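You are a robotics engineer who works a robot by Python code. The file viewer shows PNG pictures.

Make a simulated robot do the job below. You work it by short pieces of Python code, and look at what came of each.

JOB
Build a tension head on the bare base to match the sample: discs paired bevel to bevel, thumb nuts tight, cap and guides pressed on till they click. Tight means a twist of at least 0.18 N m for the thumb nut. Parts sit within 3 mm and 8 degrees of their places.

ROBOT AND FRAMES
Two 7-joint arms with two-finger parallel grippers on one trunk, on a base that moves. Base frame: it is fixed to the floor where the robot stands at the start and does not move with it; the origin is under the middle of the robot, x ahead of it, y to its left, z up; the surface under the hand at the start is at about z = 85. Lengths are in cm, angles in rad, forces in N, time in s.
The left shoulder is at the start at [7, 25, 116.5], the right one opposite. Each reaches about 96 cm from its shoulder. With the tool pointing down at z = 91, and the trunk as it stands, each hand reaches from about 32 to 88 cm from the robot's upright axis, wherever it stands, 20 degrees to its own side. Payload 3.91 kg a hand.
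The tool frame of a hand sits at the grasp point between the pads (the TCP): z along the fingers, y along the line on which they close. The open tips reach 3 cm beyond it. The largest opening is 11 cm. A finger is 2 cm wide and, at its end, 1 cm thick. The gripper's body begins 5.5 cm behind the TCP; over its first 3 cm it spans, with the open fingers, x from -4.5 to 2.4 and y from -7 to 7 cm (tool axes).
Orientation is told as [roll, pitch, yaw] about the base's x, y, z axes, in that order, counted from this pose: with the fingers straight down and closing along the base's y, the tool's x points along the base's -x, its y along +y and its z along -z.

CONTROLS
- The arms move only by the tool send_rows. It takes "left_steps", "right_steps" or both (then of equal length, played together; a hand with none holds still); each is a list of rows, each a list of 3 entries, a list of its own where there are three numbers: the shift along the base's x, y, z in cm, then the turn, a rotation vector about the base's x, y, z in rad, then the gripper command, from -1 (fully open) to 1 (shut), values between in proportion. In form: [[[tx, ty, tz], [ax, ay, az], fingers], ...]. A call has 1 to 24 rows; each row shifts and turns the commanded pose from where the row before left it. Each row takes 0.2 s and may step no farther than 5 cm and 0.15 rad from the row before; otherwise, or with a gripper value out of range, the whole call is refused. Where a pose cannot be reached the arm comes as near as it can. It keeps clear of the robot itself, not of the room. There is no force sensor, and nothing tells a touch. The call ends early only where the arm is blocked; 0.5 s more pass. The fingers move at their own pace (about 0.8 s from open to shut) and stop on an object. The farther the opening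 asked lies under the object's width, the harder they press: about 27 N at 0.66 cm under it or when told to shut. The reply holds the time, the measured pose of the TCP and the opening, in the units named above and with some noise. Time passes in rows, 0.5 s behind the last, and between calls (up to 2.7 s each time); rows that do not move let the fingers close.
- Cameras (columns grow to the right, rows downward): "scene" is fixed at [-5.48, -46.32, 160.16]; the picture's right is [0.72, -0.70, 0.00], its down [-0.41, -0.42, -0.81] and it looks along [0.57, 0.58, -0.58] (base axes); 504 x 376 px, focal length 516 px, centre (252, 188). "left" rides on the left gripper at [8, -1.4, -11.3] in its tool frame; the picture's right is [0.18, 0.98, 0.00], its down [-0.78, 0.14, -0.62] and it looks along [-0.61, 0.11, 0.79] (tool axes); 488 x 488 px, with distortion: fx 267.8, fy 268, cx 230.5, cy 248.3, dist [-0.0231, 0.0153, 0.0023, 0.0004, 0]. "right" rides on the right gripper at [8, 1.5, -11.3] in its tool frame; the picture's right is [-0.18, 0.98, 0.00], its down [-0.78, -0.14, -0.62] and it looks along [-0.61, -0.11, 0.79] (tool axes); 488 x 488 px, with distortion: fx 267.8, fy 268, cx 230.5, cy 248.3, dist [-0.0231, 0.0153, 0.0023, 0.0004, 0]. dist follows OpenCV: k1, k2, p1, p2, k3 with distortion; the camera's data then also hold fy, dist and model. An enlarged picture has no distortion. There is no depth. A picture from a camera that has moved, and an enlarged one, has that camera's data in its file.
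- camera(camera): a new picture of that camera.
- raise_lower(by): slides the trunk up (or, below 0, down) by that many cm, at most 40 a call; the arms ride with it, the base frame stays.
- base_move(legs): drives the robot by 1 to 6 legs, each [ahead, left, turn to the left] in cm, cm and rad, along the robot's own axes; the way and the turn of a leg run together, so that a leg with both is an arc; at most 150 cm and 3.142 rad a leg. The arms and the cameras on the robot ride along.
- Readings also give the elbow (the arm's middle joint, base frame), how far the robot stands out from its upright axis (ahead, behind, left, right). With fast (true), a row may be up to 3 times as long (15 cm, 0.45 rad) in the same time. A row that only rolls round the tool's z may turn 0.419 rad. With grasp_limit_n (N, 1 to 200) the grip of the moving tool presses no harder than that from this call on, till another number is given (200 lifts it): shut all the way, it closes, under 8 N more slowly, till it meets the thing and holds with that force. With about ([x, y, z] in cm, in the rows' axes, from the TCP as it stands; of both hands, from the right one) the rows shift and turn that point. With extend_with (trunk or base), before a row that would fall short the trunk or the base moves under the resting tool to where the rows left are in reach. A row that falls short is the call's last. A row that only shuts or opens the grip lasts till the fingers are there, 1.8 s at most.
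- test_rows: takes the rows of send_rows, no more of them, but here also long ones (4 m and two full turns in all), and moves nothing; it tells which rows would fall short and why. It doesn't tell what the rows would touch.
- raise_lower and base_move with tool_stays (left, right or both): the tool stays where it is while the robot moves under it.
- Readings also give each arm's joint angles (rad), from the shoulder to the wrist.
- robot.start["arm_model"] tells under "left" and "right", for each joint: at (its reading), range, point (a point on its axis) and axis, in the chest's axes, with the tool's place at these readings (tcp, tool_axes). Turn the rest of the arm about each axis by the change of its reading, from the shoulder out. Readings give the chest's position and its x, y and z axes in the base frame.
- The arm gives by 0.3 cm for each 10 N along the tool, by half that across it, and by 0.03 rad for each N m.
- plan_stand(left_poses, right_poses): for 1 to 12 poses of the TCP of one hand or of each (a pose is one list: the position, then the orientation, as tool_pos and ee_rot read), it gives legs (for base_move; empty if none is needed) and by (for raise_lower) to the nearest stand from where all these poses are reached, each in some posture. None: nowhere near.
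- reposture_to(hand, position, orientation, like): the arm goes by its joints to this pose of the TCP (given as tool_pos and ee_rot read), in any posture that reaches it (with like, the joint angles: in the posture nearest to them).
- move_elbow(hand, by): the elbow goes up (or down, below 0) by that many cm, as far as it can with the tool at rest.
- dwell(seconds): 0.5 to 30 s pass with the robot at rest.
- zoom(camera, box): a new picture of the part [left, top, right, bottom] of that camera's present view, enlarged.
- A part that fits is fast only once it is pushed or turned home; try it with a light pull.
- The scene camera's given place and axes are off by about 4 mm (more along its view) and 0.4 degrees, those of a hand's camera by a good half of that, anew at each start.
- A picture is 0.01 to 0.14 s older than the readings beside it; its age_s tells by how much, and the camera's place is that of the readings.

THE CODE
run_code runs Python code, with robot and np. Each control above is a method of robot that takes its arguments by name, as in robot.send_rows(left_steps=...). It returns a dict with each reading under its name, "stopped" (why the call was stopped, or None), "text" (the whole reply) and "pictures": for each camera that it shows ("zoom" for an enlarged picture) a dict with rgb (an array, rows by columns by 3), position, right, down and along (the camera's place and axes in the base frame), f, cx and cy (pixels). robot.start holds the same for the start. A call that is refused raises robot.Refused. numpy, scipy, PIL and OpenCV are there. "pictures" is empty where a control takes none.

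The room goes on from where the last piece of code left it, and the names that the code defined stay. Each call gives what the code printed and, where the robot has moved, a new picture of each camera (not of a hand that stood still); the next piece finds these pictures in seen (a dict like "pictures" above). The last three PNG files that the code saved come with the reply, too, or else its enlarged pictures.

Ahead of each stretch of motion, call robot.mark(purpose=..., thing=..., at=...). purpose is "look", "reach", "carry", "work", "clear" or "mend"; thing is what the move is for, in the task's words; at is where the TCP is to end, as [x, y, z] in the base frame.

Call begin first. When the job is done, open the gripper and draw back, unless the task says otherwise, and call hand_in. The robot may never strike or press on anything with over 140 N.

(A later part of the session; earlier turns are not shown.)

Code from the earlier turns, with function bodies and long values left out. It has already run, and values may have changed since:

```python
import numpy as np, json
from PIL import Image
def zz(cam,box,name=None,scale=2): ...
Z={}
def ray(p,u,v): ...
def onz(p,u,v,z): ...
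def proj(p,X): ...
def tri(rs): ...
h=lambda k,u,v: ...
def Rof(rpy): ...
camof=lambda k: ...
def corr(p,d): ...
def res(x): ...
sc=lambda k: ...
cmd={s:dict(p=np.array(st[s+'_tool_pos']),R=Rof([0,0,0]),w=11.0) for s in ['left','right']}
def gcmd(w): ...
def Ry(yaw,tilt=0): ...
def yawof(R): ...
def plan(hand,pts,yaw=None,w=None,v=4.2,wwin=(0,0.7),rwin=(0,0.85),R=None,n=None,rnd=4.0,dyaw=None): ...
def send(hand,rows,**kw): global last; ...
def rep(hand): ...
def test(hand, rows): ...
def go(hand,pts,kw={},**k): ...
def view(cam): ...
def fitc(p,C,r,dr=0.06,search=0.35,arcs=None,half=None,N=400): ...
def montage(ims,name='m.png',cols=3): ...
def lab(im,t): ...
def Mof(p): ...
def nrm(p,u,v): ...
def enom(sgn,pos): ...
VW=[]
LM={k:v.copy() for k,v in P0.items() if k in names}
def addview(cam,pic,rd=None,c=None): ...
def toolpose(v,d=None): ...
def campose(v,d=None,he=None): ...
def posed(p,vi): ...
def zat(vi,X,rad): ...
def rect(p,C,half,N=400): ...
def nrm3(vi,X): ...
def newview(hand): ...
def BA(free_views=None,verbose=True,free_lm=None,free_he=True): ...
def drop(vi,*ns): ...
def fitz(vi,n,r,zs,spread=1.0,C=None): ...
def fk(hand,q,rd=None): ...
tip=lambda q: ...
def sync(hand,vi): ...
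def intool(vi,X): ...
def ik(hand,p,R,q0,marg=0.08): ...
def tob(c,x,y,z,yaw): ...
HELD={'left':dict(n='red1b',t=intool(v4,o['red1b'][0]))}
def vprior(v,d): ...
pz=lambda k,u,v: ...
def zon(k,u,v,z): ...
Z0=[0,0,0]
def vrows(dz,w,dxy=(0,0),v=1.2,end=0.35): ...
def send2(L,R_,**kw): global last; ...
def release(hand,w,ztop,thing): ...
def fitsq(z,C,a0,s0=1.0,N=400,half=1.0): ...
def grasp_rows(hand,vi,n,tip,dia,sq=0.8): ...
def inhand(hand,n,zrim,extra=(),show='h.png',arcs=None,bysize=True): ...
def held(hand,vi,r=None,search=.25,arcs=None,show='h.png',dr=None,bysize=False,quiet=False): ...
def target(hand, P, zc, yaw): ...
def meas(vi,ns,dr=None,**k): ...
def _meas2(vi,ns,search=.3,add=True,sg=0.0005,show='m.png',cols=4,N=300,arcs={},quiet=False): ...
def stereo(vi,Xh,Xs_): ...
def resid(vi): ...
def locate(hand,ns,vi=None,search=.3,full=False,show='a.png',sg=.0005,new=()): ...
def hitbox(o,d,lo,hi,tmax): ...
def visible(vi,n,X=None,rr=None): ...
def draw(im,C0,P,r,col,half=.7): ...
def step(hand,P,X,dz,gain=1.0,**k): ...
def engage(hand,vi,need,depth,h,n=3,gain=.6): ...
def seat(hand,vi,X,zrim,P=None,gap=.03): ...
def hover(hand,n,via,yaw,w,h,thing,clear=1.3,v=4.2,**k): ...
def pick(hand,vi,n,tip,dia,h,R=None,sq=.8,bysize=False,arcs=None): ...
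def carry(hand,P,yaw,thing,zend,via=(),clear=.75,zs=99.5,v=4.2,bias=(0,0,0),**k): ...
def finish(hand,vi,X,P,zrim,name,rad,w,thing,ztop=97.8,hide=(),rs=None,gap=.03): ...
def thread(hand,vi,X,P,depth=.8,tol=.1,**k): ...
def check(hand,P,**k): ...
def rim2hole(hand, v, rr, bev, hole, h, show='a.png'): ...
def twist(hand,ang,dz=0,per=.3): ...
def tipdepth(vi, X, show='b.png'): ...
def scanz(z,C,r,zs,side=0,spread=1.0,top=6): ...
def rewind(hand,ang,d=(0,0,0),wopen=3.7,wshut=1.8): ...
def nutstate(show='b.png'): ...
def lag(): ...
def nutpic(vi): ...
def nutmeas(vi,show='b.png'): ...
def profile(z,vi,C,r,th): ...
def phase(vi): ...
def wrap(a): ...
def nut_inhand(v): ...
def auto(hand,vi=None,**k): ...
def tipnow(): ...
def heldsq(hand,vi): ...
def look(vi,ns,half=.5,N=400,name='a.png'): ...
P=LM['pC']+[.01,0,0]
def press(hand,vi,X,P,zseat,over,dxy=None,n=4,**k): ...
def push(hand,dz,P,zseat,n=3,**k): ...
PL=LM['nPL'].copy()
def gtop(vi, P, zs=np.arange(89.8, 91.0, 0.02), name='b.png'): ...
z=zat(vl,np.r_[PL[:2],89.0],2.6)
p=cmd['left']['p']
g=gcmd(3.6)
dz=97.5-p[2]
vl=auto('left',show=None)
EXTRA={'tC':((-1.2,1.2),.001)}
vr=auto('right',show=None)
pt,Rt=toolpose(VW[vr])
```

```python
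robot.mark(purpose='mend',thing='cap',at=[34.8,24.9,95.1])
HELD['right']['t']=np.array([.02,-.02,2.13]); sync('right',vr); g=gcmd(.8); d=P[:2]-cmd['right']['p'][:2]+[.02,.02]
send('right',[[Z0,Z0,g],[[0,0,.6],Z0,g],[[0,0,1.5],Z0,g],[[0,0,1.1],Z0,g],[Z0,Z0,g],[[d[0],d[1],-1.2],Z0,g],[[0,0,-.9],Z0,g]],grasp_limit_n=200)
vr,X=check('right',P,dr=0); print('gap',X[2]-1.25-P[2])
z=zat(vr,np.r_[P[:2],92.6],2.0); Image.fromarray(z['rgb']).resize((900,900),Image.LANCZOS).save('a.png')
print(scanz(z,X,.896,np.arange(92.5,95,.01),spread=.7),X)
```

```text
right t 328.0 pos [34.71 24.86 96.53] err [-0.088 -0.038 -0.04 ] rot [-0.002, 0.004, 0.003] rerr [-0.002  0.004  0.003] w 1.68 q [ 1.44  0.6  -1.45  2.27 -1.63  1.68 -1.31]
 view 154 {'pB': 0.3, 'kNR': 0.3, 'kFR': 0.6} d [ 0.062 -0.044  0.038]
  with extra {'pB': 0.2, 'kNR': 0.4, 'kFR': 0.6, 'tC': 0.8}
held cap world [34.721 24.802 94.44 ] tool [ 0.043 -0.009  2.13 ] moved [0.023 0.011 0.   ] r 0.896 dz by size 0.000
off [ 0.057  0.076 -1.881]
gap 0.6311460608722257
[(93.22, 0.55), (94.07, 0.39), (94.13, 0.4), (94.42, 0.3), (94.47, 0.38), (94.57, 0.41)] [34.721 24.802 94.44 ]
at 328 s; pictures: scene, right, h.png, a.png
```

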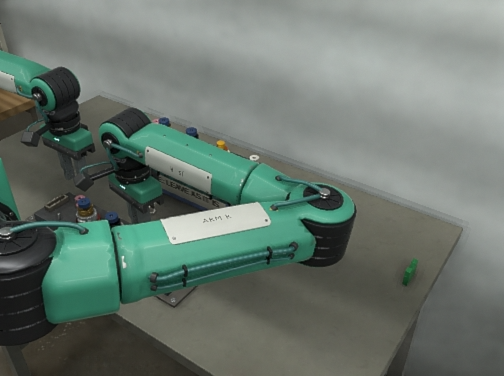

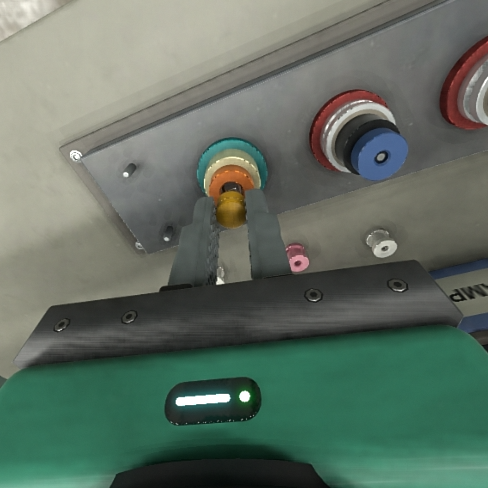

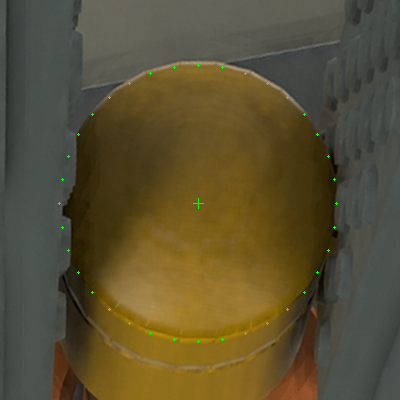

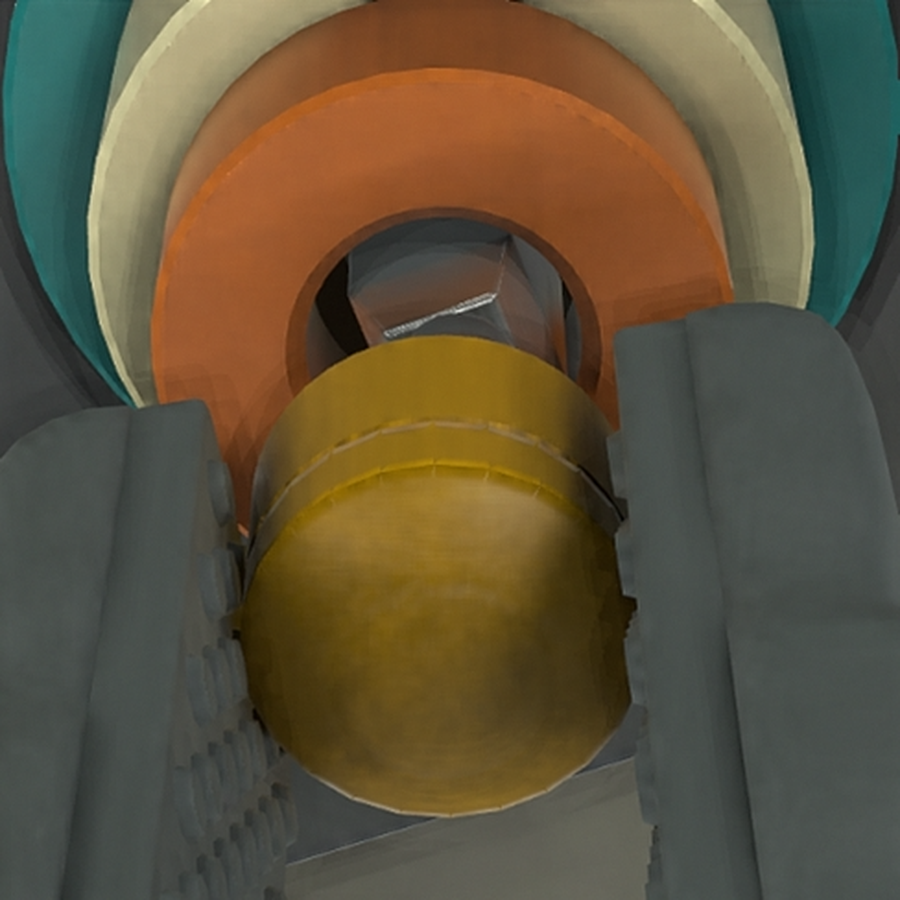

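```python
sync('right',vr)
vr,X,ok=thread('right',vr,X,P,depth=.55,tol=.07,dr=0); print(ok,X)
assert ok
robot.mark(purpose='work',thing='cap',at=[34.8,24.9,95.1])
vr,X=press('right',vr,X,P,92.93,.15,n=2,dr=0); print(toolpose(VW[vr])[0],cmd['right']['p'])
z=zat(vr,np.r_[P[:2],92.3],2.4); zc1=z; print(scanz(z,P,.896,np.arange(91.2,93.6,.01),spread=.7))
vr,X=push('right',-.7,P,92.93,n=3,dr=0); print(toolpose(VW[vr])[0],cmd['right']['p'])
z=zat(vr,np.r_[P[:2],92.3],2.4); zc2=z; print(scanz(z,P,.896,np.arange(91.2,93.6,.01),spread=.7))
montage([zc1['rgb'],zc2['rgb']],'a.png')
```

```text
right t 328.9 pos [34.77 24.88 96.12] err [-0.041  0.013 -0.068] rot [-0.002, 0.004, 0.003] rerr [-0.002  0.004  0.003] w 1.68 q [ 1.43  0.6  -1.46  2.26 -1.64  1.67 -1.31]
 view 155 {'pB': 0.2, 'kNR': 0.3, 'kFR': 0.6} d [0.069 0.034 0.019]
  with extra {'pB': 0.2, 'kNR': 0.5, 'kFR': 0.5, 'tC': 0.9}
  asked [ 0.04   0.054 -0.381] got [ 0.067  0.096 -0.429] off [-0.01  -0.02  -1.453] slip [0. 0. 0.]
right t 330.1 pos [34.82 24.97 95.41] err [-0.013  0.069  0.022] rot [-0.002, 0.004, 0.001] rerr [-0.002  0.004  0.001] w 1.68 q [ 1.42  0.6  -1.47  2.26 -1.66  1.66 -1.31]
 view 156 {'pB': 0.4, 'kNR': 0.5} d [-0.004 -0.039 -0.043]
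  with extra {'pB': 0.3, 'kNR': 0.6, 'tC': 1.0}
held cap world [34.765 24.915 93.24 ] tool [ 0.044 -0.008  2.13 ] moved [0. 0. 0.] r 0.896 dz by size 0.000
off [ 0.013 -0.037 -0.681] short -0.02
True [34.765 24.915 93.24 ]
right t 330.8 pos [34.82 24.88 95.11] err [-0.001 -0.029  0.2  ] rot [0.0, 0.004, 0.004] rerr [-0.     0.004  0.004] w 1.68 q [ 1.41  0.61 -1.47  2.26 -1.66  1.66 -1.31]
 view 157 {'pB': 0.1, 'kNR': 0.2} d [ 0.042 -0.02   0.046]
  with extra {'pB': 0.2, 'kNR': 0.2, 'tC': 0.9}
held cap world [34.808 24.847 93.029] tool [ 0.045 -0.008  2.13 ] moved [0.002 0.    0.   ] r 0.896 dz by size 0.000
above seat 0.099 off [-0.031  0.031] force ~8 N
[34.86  24.857 95.158] [34.821 24.909 94.91 ]
[(91.77, 0.34), (91.89, 0.59), (92.71, 0.38), (92.79, 0.37), (93.13, 0.33), (93.23, 0.42)]
right t 331.5 pos [34.79 24.88 95.01] err [-0.031 -0.029  0.8  ] rot [0.0, 0.0, 0.003] rerr [0.    0.    0.003] w 1.68 q [ 1.41  0.61 -1.47  2.26 -1.67  1.66 -1.31]
 view 158 {'pB': 0.3, 'kNR': 0.2} d [0.019 0.001 0.026]
  with extra {'pB': 0.3, 'kNR': 0.2, 'tC': 0.7}
held cap world [34.764 24.871 92.907] tool [ 0.043 -0.008  2.13 ] moved [0. 0. 0.] r 0.896 dz by size 0.000
above seat -0.023 off [0.014 0.007] tcp z 95.04
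[34.807 24.879 95.037] [34.821 24.909 94.21 ]
[(91.61, 0.35), (91.67, 0.57), (92.5, 0.36), (92.58, 0.39), (92.92, 0.34), (93.02, 0.42)]
at 332 s; pictures: scene, right, h.png, a.png
```

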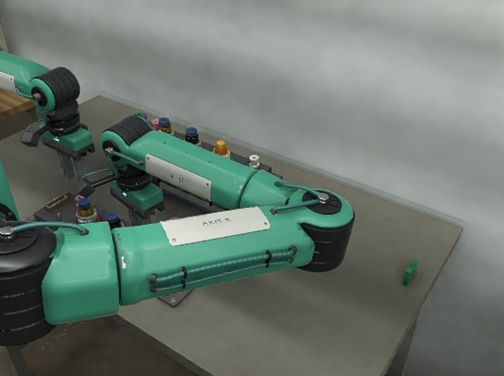

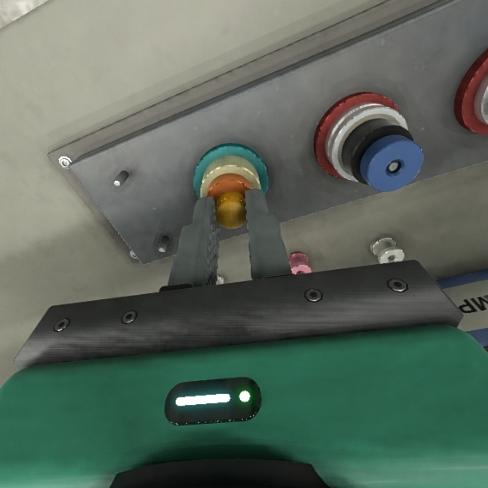

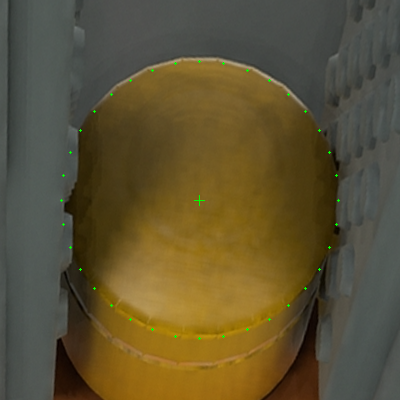

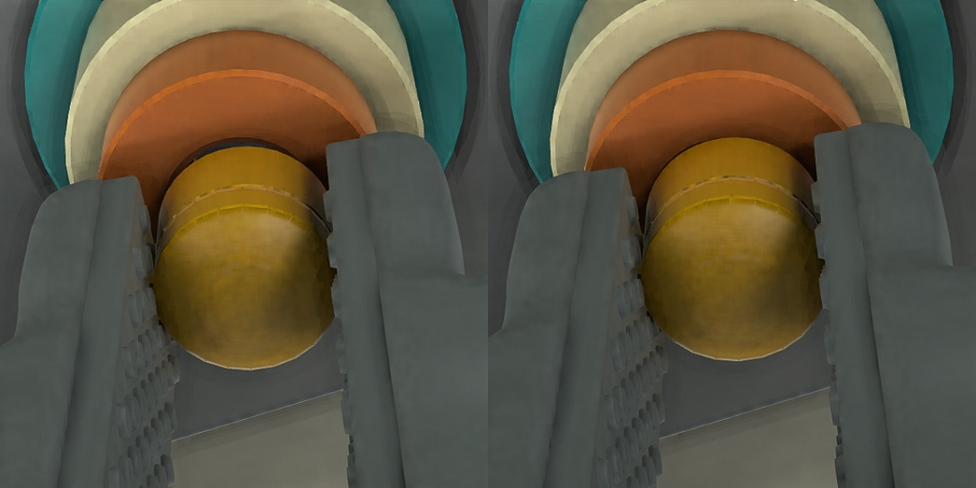

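```python
g=gcmd(.8); dz=94.8-cmd['right']['p'][2]
send('right',[[[0,0,dz*.55],Z0,g],[[0,0,dz*.45],Z0,g]])
send('right',[[Z0,Z0,g]]*3+[[[0,0,.2],Z0,g],[[0,0,.25],Z0,g],[[0,0,.25],Z0,g]],grasp_limit_n=1)
vr=auto('right',show=None); pt=toolpose(VW[vr])[0]; print(pt,cmd['right']['p'])
z=zat(vr,np.r_[P[:2],92.3],2.4); Image.fromarray(z['rgb']).save('a.png')
print(scanz(z,P,.896,np.arange(91.2,93.6,.01),spread=.7))
```

```text
right t 332.1 pos [34.8  24.89 95.01] err [-0.021 -0.019  0.21 ] rot [-0.003, 0.004, 0.001] rerr [-0.003  0.004  0.001] w 1.68 q [ 1.41  0.6  -1.47  2.26 -1.66  1.66 -1.31]
right t 333.7 pos [34.82 24.88 95.66] err [-0.001 -0.029  0.16 ] rot [0.0, -0.001, 0.0] rerr [-0.    -0.001  0.   ] w 1.74 q [ 1.42  0.61 -1.46  2.26 -1.66  1.67 -1.31]
 view 159 {'pB': 0.6, 'kNR': 0.6, 'kFR': 0.6} d [ 0.039  0.039 -0.052]
  with extra {'pB': 0.5, 'kNR': 0.7, 'kFR': 0.6, 'tC': 0.9}
[34.858 24.916 95.61 ] [34.821 24.909 95.5  ]
[(91.64, 0.29), (91.79, 0.37), (91.87, 0.54), (92.78, 0.36), (93.16, 0.36), (93.24, 0.41)]
at 334 s; pictures: scene, right, a.png
```

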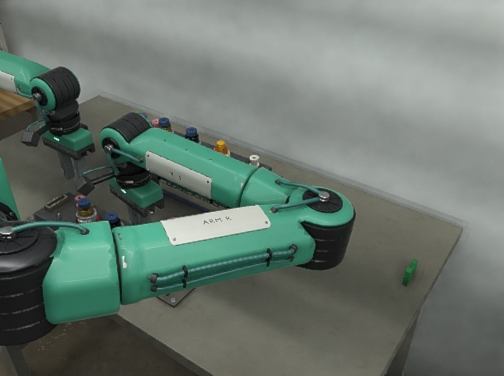

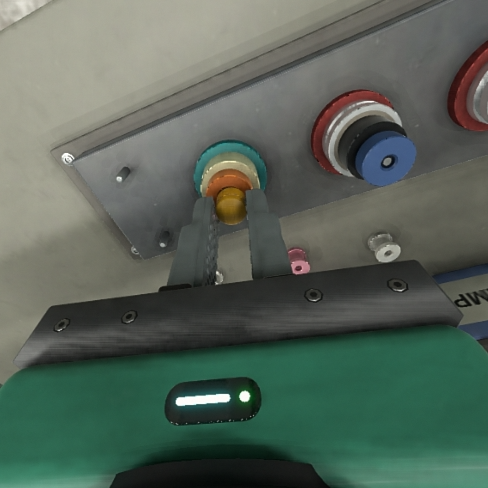

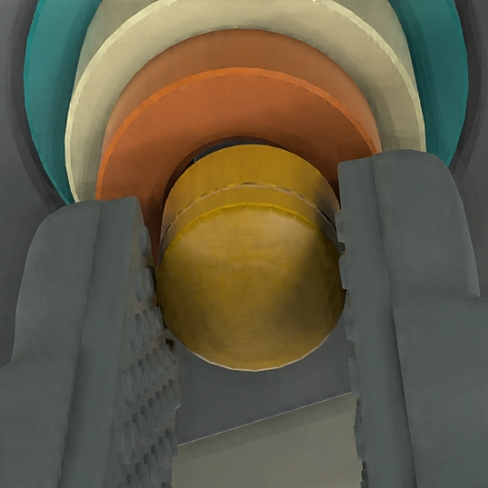

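```python
def capfit(z,C0,name=None):
    X,r,im=fitc(z,C0,.896,dr=0,search=.25,N=500)
    X2,r2,im2=fitc(z,X,.896,dr=.03,search=.05,N=500)
    a=np.arctan2(*(campose(VW[z['vi']])[0]-X)[[1,0]])
    Xb,rb,imb=fitc(z,X-[0,0,1.24],.896,dr=0,search=.15,N=500,arcs=[(a-1.0,a+1.0)])
    print('rim',X,'free r %.3f'%r2,X2,'bottom',Xb); return [im,imb]
zc3=z
ims=capfit(zc2,np.r_[P[:2],92.907])+capfit(zc3,np.r_[P[:2],92.907])
montage(ims,'b.png')
print(toolpose(VW[zc2['vi']])[0],toolpose(VW[zc3['vi']])[0])
```

```text
rim [34.79  24.867 92.907] free r 0.879 [34.816 24.864 92.907] bottom [34.778 24.874 91.667]
rim [34.953 24.875 92.907] free r 0.921 [34.924 24.879 92.907] bottom [34.874 24.894 91.667]
[34.807 24.879 95.037] [34.858 24.916 95.61 ]
at 334 s; pictures: b.png
```

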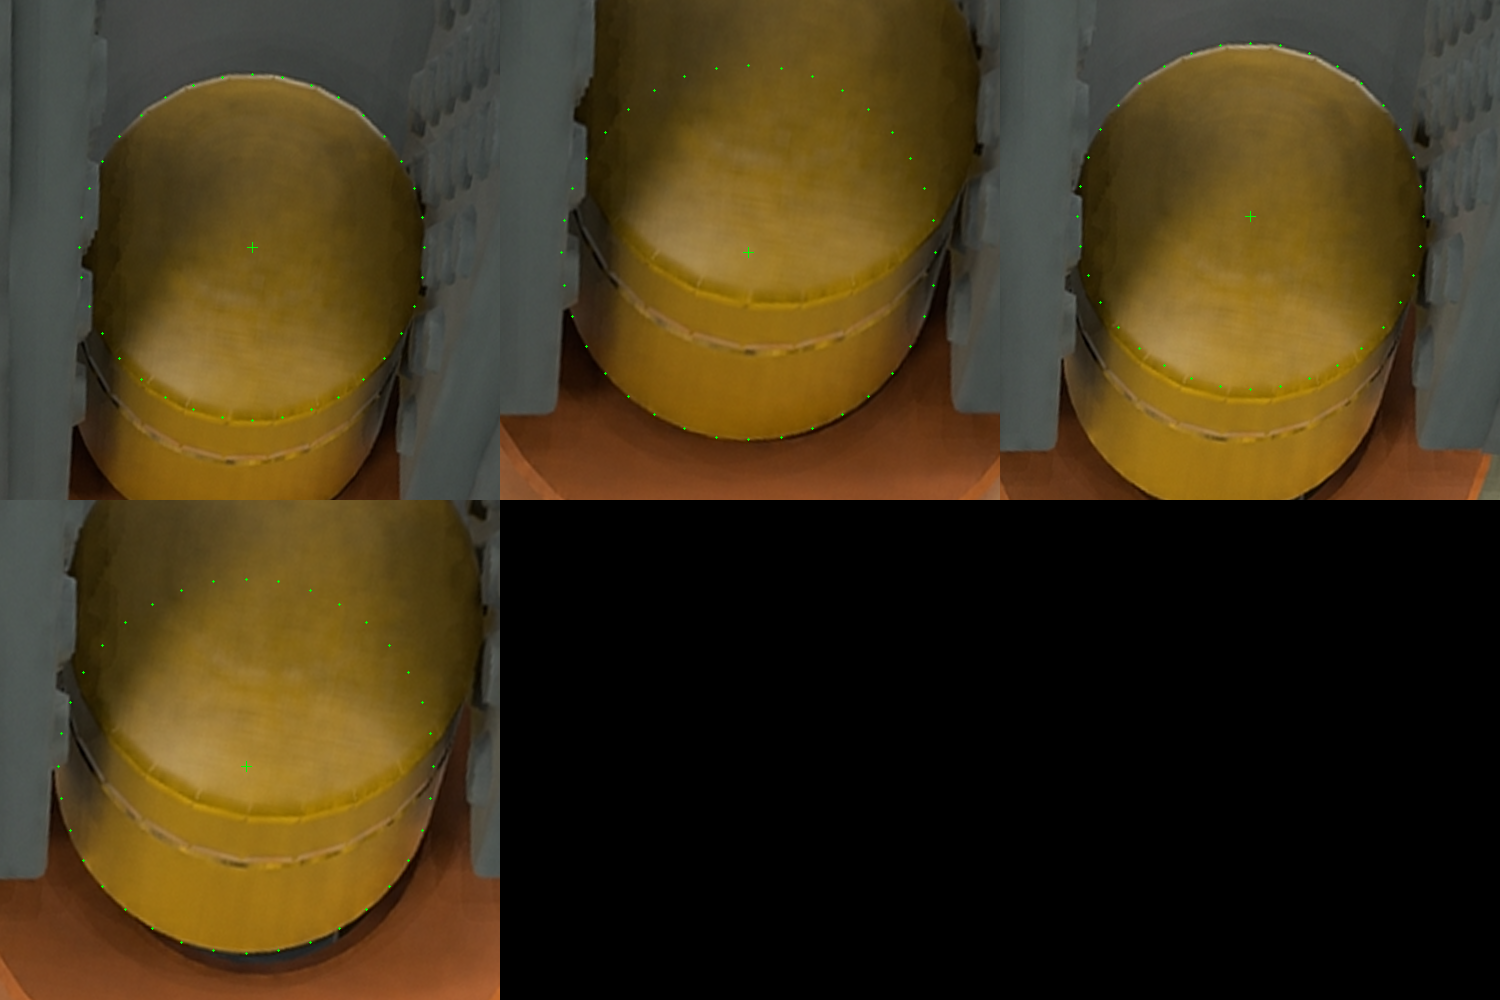

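```python
send('right',[[[0,0,.12],Z0,g],[[0,0,.12],Z0,g]])
vr=auto('right',show=None); pt=toolpose(VW[vr])[0]; print(pt,cmd['right']['p'])
zc4=zat(vr,np.r_[P[:2],92.3],2.4); print(scanz(zc4,P,.896,np.arange(91.2,93.6,.01),spread=.7)); i4=capfit(zc4,np.r_[P[:2],92.907])
robot.mark(purpose='clear',thing='cap',at=[34.8,24.9,95.8])
send('right',[[Z0,Z0,gcmd(3.0)]],grasp_limit_n=200); HELD['right']=None
vr=auto('right',show=None); pt=toolpose(VW[vr])[0]; print(pt,cmd['right']['p'])
zc5=zat(vr,np.r_[P[:2],92.3],2.4); print(scanz(zc5,P,.896,np.arange(91.2,93.6,.01),spread=.7)); i5=capfit(zc5,np.r_[P[:2],92.907])
montage([zc4['rgb'],zc5['rgb']],'a.png')
```

```text
right t 334.2 pos [34.88 24.98 95.94] err [0.059 0.071 0.2  ] rot [0.0, 0.0, 0.0] rerr [0. 0. 0.] w 1.74 q [ 1.42  0.6  -1.46  2.26 -1.65  1.67 -1.31]
 view 160 {'pB': 0.4, 'kNR': 0.4, 'kFR': 0.4} d [-0.006 -0.051 -0.075]
  with extra {'pB': 0.4, 'kNR': 0.5, 'kFR': 0.4, 'tC': 0.7}
[34.873 24.927 95.866] [34.821 24.909 95.74 ]
[(91.65, 0.28), (91.79, 0.31), (92.15, 0.49), (93.04, 0.37), (93.44, 0.35), (93.52, 0.39)]
rim [35.117 24.852 92.907] free r 0.909 [35.11  24.857 92.907] bottom [35.    24.88  91.667]
right t 334.8 pos [34.84 25.01 95.98] err [0.019 0.101 0.24 ] rot [0.0, 0.0, 0.0] rerr [0. 0. 0.] w 2.96 q [ 1.42  0.6  -1.46  2.26 -1.65  1.67 -1.31]
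 view 161 {'pB': 0.4, 'kNR': 0.3, 'kFR': 0.4} d [-0.013 -0.04  -0.061]
  with extra {'pB': 0.4, 'kNR': 0.4, 'kFR': 0.4, 'tC': 0.7}
[34.826 24.968 95.92 ] [34.821 24.909 95.74 ]
[(91.64, 0.31), (91.81, 0.64), (92.66, 0.36), (92.73, 0.39), (93.07, 0.35), (93.18, 0.43)]
rim [34.852 24.857 92.907] free r 0.909 [34.869 24.855 92.907] bottom [34.841 24.859 91.667]
at 335 s; pictures: scene, right, a.png
```

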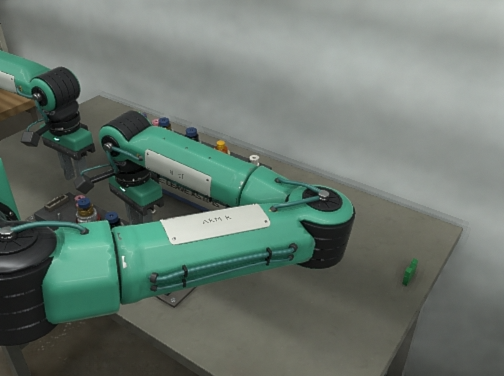

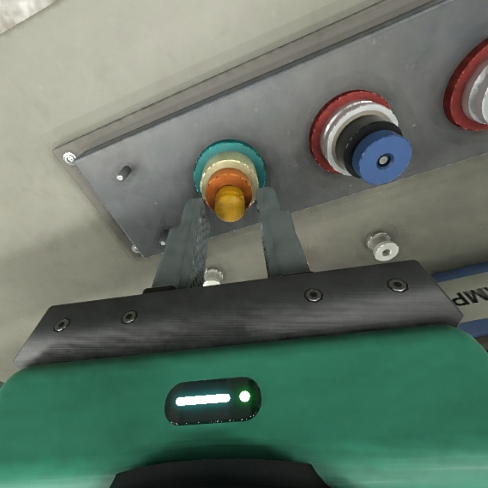

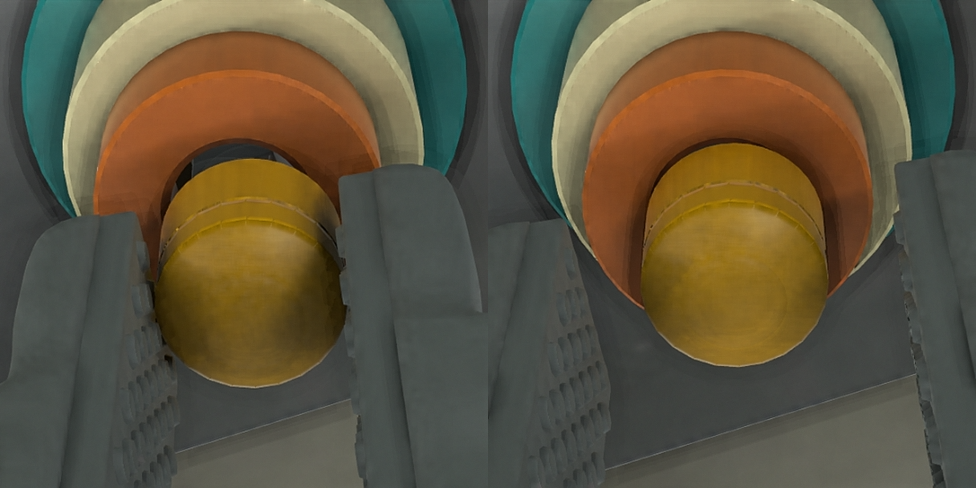

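```python
robot.mark(purpose='mend',thing='cap',at=[34.8,24.9,95.0])
sync('right',vr); d=np.r_[P[:2],95.05]-cmd['right']['p']; g0=gcmd(3.0); g=gcmd(.8)
send('right',[[(d*[.8,.8,.55]).tolist(),Z0,g0],[[0,0,d[2]*.45],Z0,g0],[Z0,Z0,g0],[Z0,Z0,g]])
vr=auto('right',show=None); pt,Rt=toolpose(VW[vr]); print(pt)
HELD['right']=dict(n='cap',t=Rt.T@(np.r_[P[:2],93.035]-pt),h=1.25,R=.9); print(HELD['right']['t'])
X,t=held('right',vr,dr=0); HELD['right']['t']=t
z=zat(vr,np.r_[P[:2],92.3],2.4); print(scanz(z,P,.896,np.arange(91.2,93.6,.01),spread=.7)); Image.fromarray(z['rgb']).save('a.png')
```

```text
right t 336.0 pos [34.81 24.84 94.97] err [ 0.023 -0.056 -0.08 ] rot [0.001, 0.001, 0.001] rerr [0.001 0.001 0.001] w 1.71 q [ 1.41  0.61 -1.47  2.26 -1.67  1.66 -1.31]
 view 162 {'pB': 0.2, 'kNR': 0.3} d [-0.004  0.036 -0.005]
  with extra {'pB': 0.2, 'kNR': 0.5, 'tC': 0.7}
[34.804 24.874 94.967]
[0.024 0.004 1.932]
held cap world [34.837 24.863 93.035] tool [-0.035 -0.011  1.932] moved [-0.059 -0.015 -0.   ] r 0.896 dz by size 0.000
[(91.77, 0.33), (91.88, 0.69), (92.72, 0.37), (92.8, 0.38), (93.13, 0.36), (93.23, 0.42)]
at 336 s; pictures: scene, right, h.png, a.png
```

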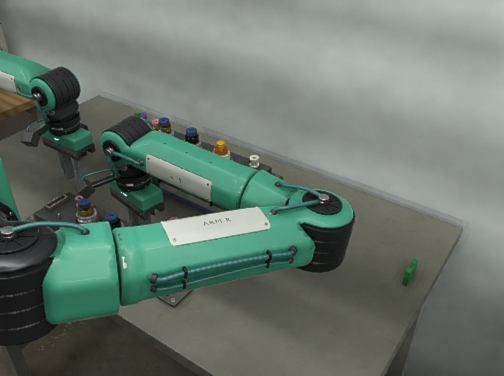

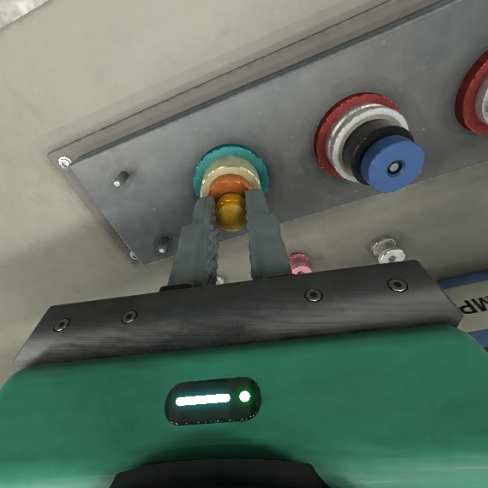

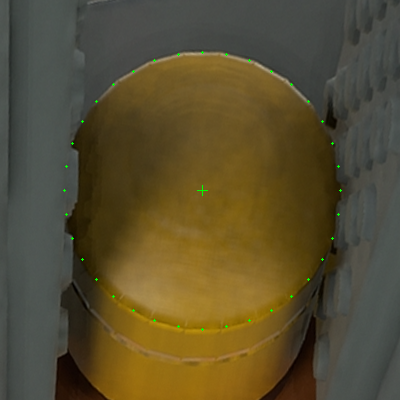

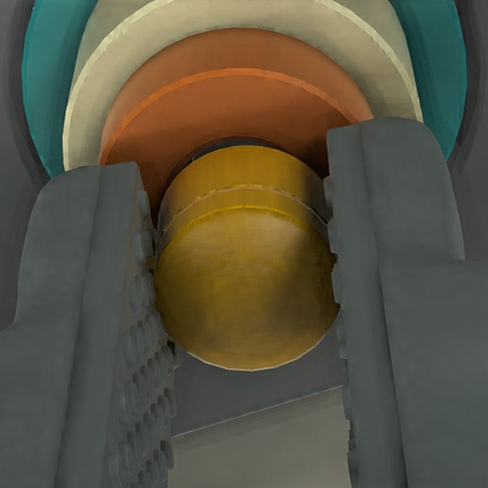

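```python
sync('right',vr); g=gcmd(.8); YA=-1.2
tg=target('right',P,P[2]+.6+1.25,YA); d=tg-cmd['right']['p']; print(tg,d)
dzs=np.array([.4,.8,1.0,.8,.3,-.2,-.6,-.7,-.5,-.2]); dzs[5:]*=(d[2]-dzs[:5].sum())/dzs[5:].sum()
ya=np.array([0,-.1,-.149,-.149,-.149,-.149,-.149,-.149,-.126,-.08]); b=np.array([0,0,0,.2,.2,.2,.2,.2,0,0])
rows=[[[d[0]*k,d[1]*k,z_],[0,0,y_],g] for k,z_,y_ in zip(b,dzs,ya)]
print(robot.test_rows(right_steps=rows)['text'])
```

```text
[34.775 24.915 96.34 ] [-0.03   0.041  1.373]
every row is in reach
at 336 s; pictures: scene
```

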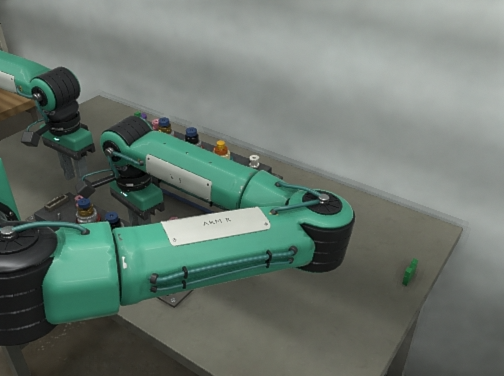

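```python
send('right',rows)
vr=auto('right'); X,t=held('right',vr,dr=0); print('off',P-X,'gap',X[2]-1.25-P[2],toolpose(VW[vr])[0])
z=zat(vr,np.r_[P[:2],92.6],2.4); Image.fromarray(z['rgb']).save('a.png')
print({n:round(visible(vr,n),2) for n in ['kNR','kFR','pB','pink1','white1','tC','nPR','nWR']})
look(vr,['pB','nPR','nWR','kNR','kFR'],half=.7,N=300,name='b.png')
```

```text
right t 338.5 pos [34.68 24.74 96.41] err [-0.095 -0.175  0.07 ] rot [-0.001, 0.0, -1.194] rerr [-0.     0.001  0.006] w 1.71 q [ 1.42  0.61 -1.44  2.27 -1.64  1.69 -0.11]
 view 163 {'pB': 0.6, 'pink1': 0.6, 'white1': 0.1} d [ 0.124  0.105 -0.038]
  with extra {'pB': 0.7, 'pink1': 0.6, 'white1': 0.1, 'tC': 0.3}
held cap world [34.807 24.814 94.443] tool [-0.03  -0.007  1.932] moved [ 0.005  0.004 -0.   ] r 0.896 dz by size 0.000
off [-0.03   0.064 -1.885] gap 0.6345916721088685 [34.804 24.845 96.375]
{'kNR': np.float64(0.0), 'kFR': np.float64(0.0), 'pB': np.float64(1.0), 'pink1': np.float64(1.0), 'white1': np.float64(1.0), 'tC': np.float64(0.67), 'nPR': np.float64(0.0), 'nWR': np.float64(0.0)}
at 338 s; pictures: scene, right, h.png, a.png, b.png
```

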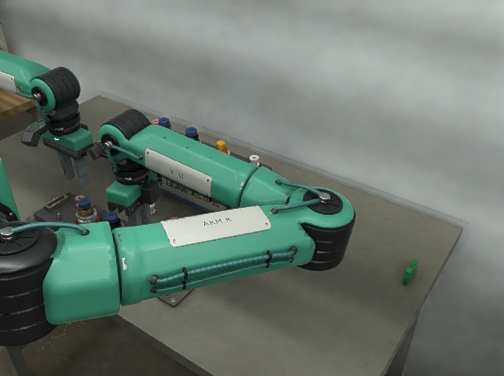

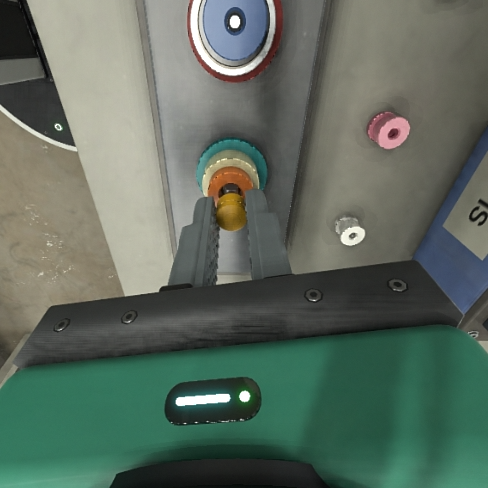

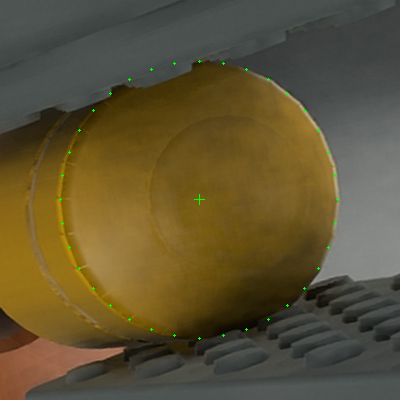

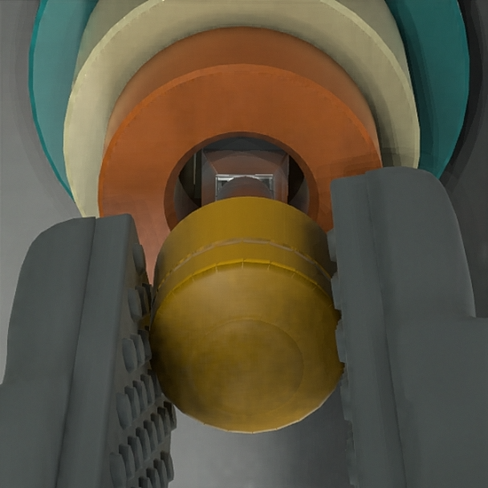

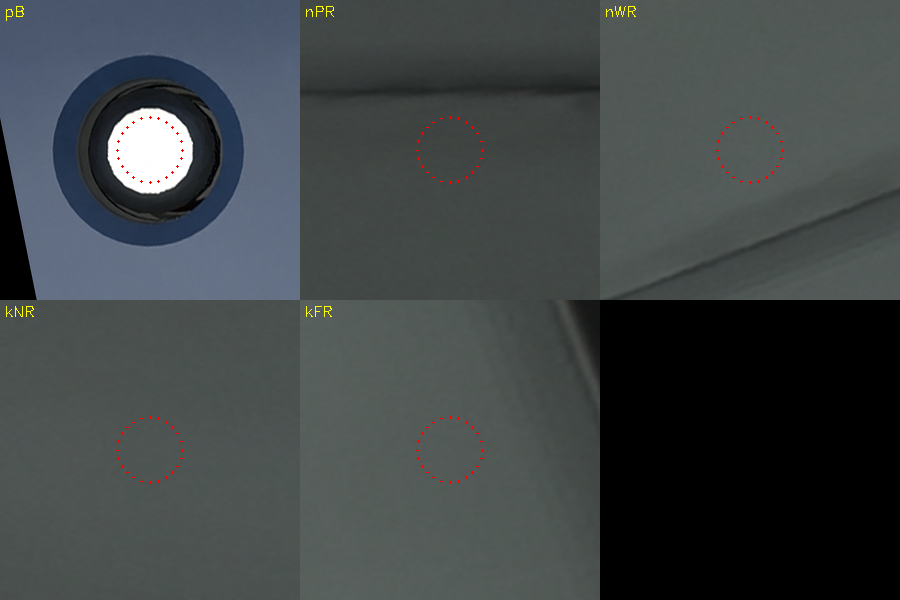

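```python
HELD['right']['t']=t
engage('right',vr,P-X,.55,1.25,gain=.6); vr=auto('right',show=None); X,t=held('right',vr,dr=0); print('off',P-X,toolpose(VW[vr])[0],cmd['right']['p'])
assert abs(X[2]-1.25+.55-P[2])<.25
robot.mark(purpose='work',thing='cap',at=[34.8,24.9,94.85])
vr,X=press('right',vr,X,P,92.93,.2,n=2,dr=0); print(toolpose(VW[vr])[0],cmd['right']['p'])
zc1=zat(vr,np.r_[P[:2],92.3],2.4); print(scanz(zc1,P,.896,np.arange(91.2,93.6,.01),spread=.7))
vr,X=push('right',-.65,P,92.93,n=3,dr=0); print(toolpose(VW[vr])[0],cmd['right']['p'])
zc6=zat(vr,np.r_[P[:2],92.3],2.4); print(scanz(zc6,P,.896,np.arange(91.2,93.6,.01),spread=.7))
montage([zc1['rgb'],zc6['rgb']],'a.png')
```

```text
right t 339.8 pos [34.73 24.96 95.24] err [-0.056  0.077  0.05 ] rot [-0.001, -0.002, -1.195] rerr [-0.002  0.     0.005] w 1.71 q [ 1.4   0.6  -1.45  2.27 -1.67  1.68 -0.11]
 view 164 {'pB': 0.1, 'pink1': 0.3, 'white1': 0.2} d [ 0.008 -0.028 -0.044]
  with extra {'pB': 0.2, 'pink1': 0.4, 'white1': 0.1, 'tC': 0.6}
held cap world [34.743 24.899 93.27 ] tool [-0.03  -0.007  1.932] moved [ 0.  0. -0.] r 0.896 dz by size 0.000
off [ 0.034 -0.02  -0.712] [34.739 24.932 95.202] [34.786 24.883 95.19 ]
right t 340.3 pos [34.71 24.81 94.92] err [-0.046 -0.112  0.258] rot [-0.001, -0.002, -1.195] rerr [-0.002  0.     0.005] w 1.71 q [ 1.39  0.61 -1.46  2.27 -1.68  1.67 -0.11]
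 view 165 {'pB': 0.2, 'pink1': 0.5, 'white1': 0.4} d [ 0.038  0.087 -0.018]
  with extra {'pB': 0.3, 'pink1': 0.5, 'white1': 0.3, 'tC': 0.7}
held cap world [34.754 24.861 92.977] tool [-0.034 -0.007  1.932] moved [-0.004  0.     0.   ] r 0.896 dz by size 0.000
above seat 0.047 off [0.023 0.017] force ~8 N
[34.749 24.896 94.909] [34.756 24.922 94.662]
[(91.56, 0.25), (91.73, 0.47), (92.52, 0.28), (92.61, 0.36), (92.63, 0.35), (93.04, 0.4)]
right t 341.2 pos [34.71 24.87 94.67] err [-0.046 -0.052  0.658] rot [0.005, 0.001, -1.194] rerr [ 0.003 -0.004  0.006] w 1.72 q [ 1.39  0.61 -1.46  2.27 -1.69  1.67 -0.12]
 view 166 {'pB': 0.5, 'pink1': 0.8, 'white1': 0.7} d [0.042 0.017 0.025]
  with extra {'pB': 0.6, 'pink1': 0.8, 'white1': 0.6, 'tC': 0.5}
held cap world [34.794 24.746 92.768] tool [-0.145 -0.022  1.932] moved [-0.115 -0.015 -0.   ] r 0.896 dz by size 0.000
above seat -0.162 off [-0.016  0.132] tcp z 94.70
[34.753 24.886 94.7  ] [34.756 24.922 94.012]
[(91.69, 0.53), (92.49, 0.33), (92.61, 0.36), (92.9, 0.28), (92.95, 0.38), (93.03, 0.41)]
at 341 s; pictures: scene, right, h.png, a.png
```

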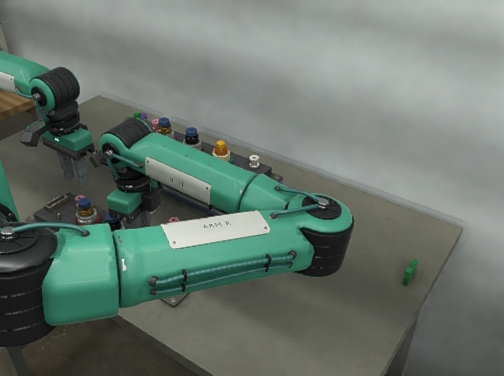

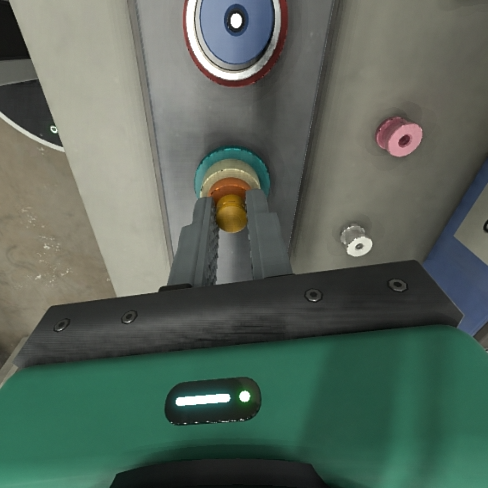

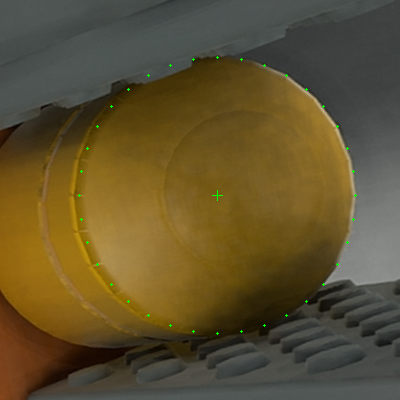

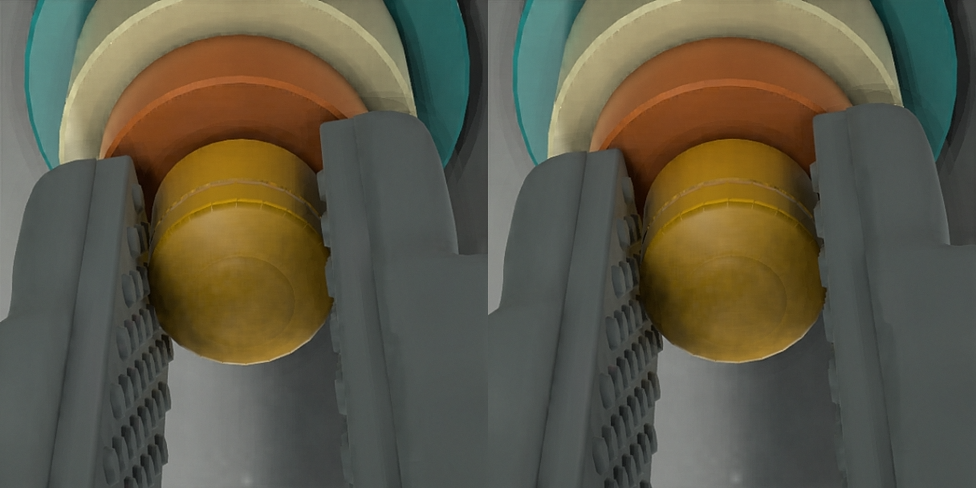

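```python
g=gcmd(.8)
def capz(tag):
    global vr,zq
    vr=auto('right',show=None); pt=toolpose(VW[vr])[0]; zq=zat(vr,np.r_[P[:2],92.3],2.4)
    s=scanz(zq,P,.896,np.arange(91.3,93.6,.01),spread=.7); print(tag,'tcp',pt,'cmd',cmd['right']['p'],s); return zq['rgb']
send('right',[[[0,0,.3],Z0,g],[[0,0,.22],Z0,g]])
send('right',[[Z0,Z0,g]]*2,grasp_limit_n=1)
i1=capz('slack')
send('right',[[[0,0,.2],Z0,g]])
i2=capz('pull')
montage([i1,i2],'a.png')
```

```text
right t 341.8 pos [34.73 24.87 94.66] err [-0.026 -0.052  0.128] rot [0.001, 0.0, -1.195] rerr [ 0.    -0.001  0.005] w 1.72 q [ 1.39  0.6  -1.46  2.27 -1.68  1.67 -0.11]
right t 342.4 pos [34.72 24.88 94.66] err [-0.036 -0.042  0.128] rot [0.001, 0.0, -1.195] rerr [ 0.    -0.001  0.005] w 1.77 q [ 1.39  0.6  -1.46  2.27 -1.68  1.67 -0.11]
 view 167 {'pB': 0.4, 'pink1': 0.6, 'white1': 0.5} d [ 0.039  0.02  -0.006]
  with extra {'pB': 0.5, 'pink1': 0.7, 'white1': 0.4, 'tC': 0.7}
slack tcp [34.759 24.9   94.661] cmd [34.756 24.922 94.532] [(91.67, 0.54), (92.48, 0.32), (92.59, 0.37), (92.88, 0.28), (92.93, 0.39), (93.01, 0.41)]
right t 342.8 pos [34.72 24.88 94.66] err [-0.036 -0.042 -0.072] rot [0.001, -0.001, -1.196] rerr [-0.001 -0.001  0.004] w 1.78 q [ 1.39  0.6  -1.46  2.27 -1.68  1.68 -0.11]
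 view 168 {'pB': 0.4, 'pink1': 0.6, 'white1': 0.5} d [ 0.038  0.023 -0.004]
  with extra {'pB': 0.5, 'pink1': 0.7, 'white1': 0.3, 'tC': 0.6}
pull tcp [34.759 24.902 94.662] cmd [34.756 24.922 94.732] [(91.68, 0.53), (92.48, 0.31), (92.59, 0.36), (92.88, 0.27), (92.93, 0.38), (93.02, 0.4)]
at 343 s; pictures: scene, a.png
```

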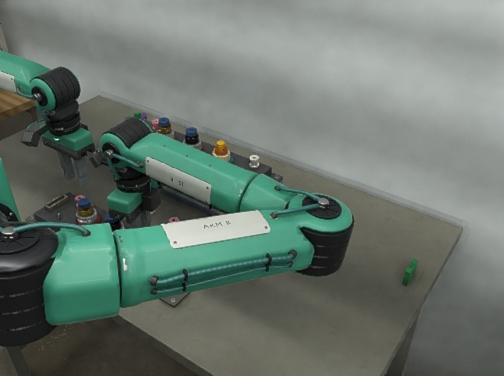

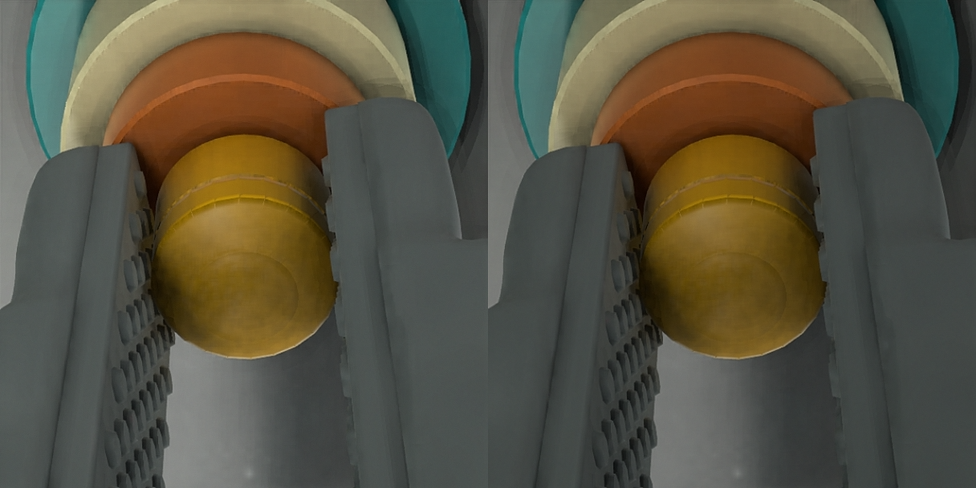

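```python
send('right',[[[0,0,.2],Z0,g]])
i3=capz('pull')
montage([i2,i3],'a.png')
```

```text
right t 343.7 pos [34.75 24.82 94.91] err [-0.006 -0.102 -0.022] rot [-0.007, 0.0, -1.196] rerr [-0.003  0.007  0.004] w 1.8 q [ 1.39  0.6  -1.45  2.26 -1.67  1.68 -0.12]
 view 169 {'pB': 0.3, 'pink1': 0.3, 'white1': 0.0} d [ 0.032  0.096 -0.079]
  with extra {'pB': 0.3, 'pink1': 0.3, 'white1': 0.1, 'tC': 0.3}
pull tcp [34.782 24.916 94.834] cmd [34.756 24.922 94.932] [(91.64, 0.31), (91.7, 0.55), (92.5, 0.33), (92.61, 0.38), (92.96, 0.4), (93.03, 0.41)]
at 344 s; pictures: scene, a.png
```

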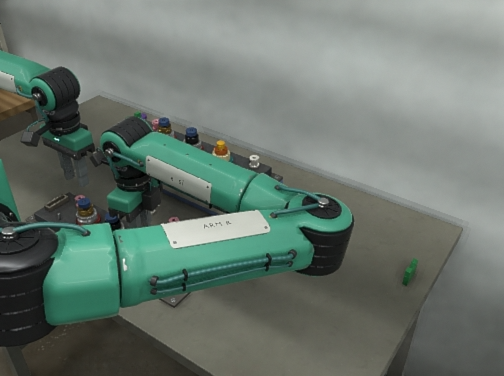

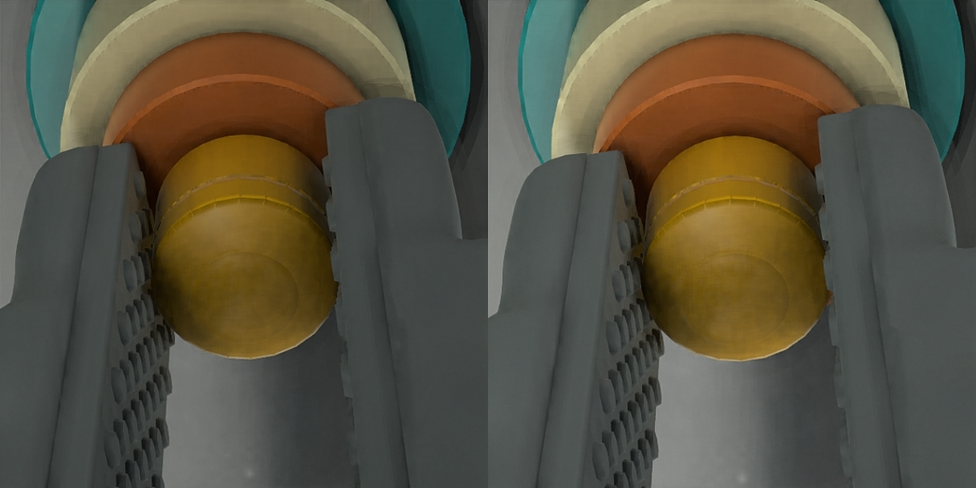

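```python
send('right',[[Z0,Z0,g]]*2+[[[0,0,.06],Z0,g]]*4,grasp_limit_n=2.5)
i4=capz('pull 2.5')
montage([i3,i4],'a.png')
```

```text
right t 345.2 pos [34.78 24.87 95.13] err [ 0.024 -0.052 -0.042] rot [-0.007, -0.002, -1.195] rerr [-0.004  0.006  0.005] w 1.8 q [ 1.4   0.6  -1.45  2.26 -1.67  1.68 -0.11]
 view 170 {'pB': 0.2, 'pink1': 0.4, 'white1': 0.2} d [-0.002  0.061 -0.017]
  with extra {'pB': 0.3, 'pink1': 0.4, 'white1': 0.1, 'tC': 0.3}
pull 2.5 tcp [34.779 24.931 95.116] cmd [34.756 24.922 95.172] [(91.71, 0.57), (92.51, 0.33), (92.63, 0.38), (92.92, 0.28), (92.97, 0.4), (93.05, 0.4)]
at 345 s; pictures: scene, a.png
```

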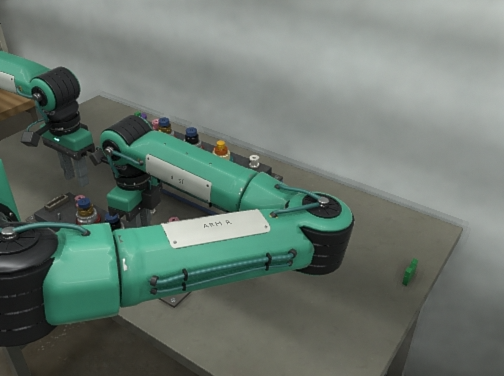

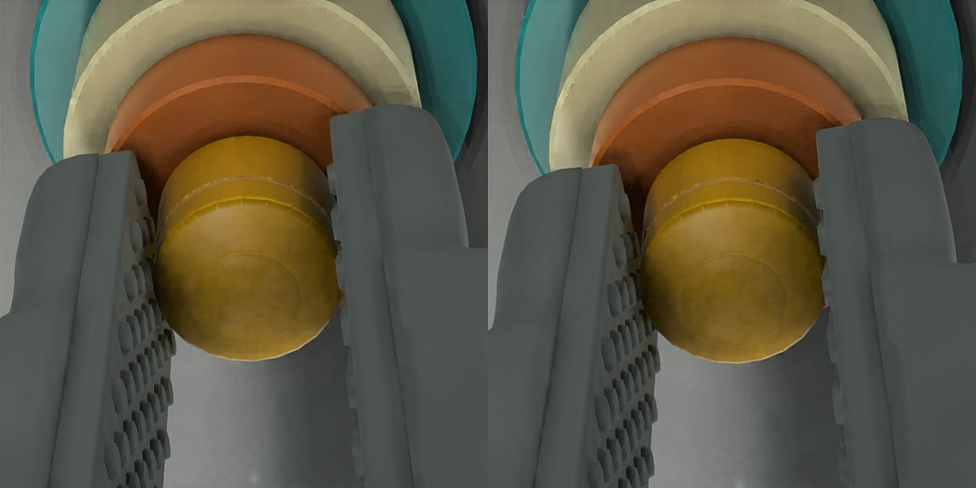

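```python
robot.mark(purpose='clear',thing='cap',at=[34.8,24.9,98.5])
send('right',[[Z0,Z0,gcmd(3.6)]],grasp_limit_n=200); HELD['right']=None
i5=capz('open'); Image.fromarray(i5).save('b.png')
s=scanz(zq,P,.896,np.arange(91.3,92.3,.01),spread=.7,top=1); assert s[0][0]<91.74, s
sync('right',vr); EXTRA={}
```

```text
right t 345.8 pos [34.87 24.97 95.28] err [0.114 0.048 0.108] rot [0.0, 0.004, -1.195] rerr [0.004 0.001 0.005] w 3.58 q [ 1.4   0.61 -1.45  2.26 -1.67  1.68 -0.12]
 view 171 {'pB': 0.3, 'pink1': 0.3, 'white1': 0.2} d [ 0.02  -0.006 -0.025]
  with extra {'pB': 0.4, 'pink1': 0.3, 'white1': 0.1, 'tC': 0.5}
open tcp [34.89  24.964 95.26 ] cmd [34.756 24.922 95.172] [(91.69, 0.56), (92.5, 0.31), (92.54, 0.32), (92.61, 0.37), (92.95, 0.34), (93.04, 0.41)]
at 346 s; pictures: scene, right, b.png
```

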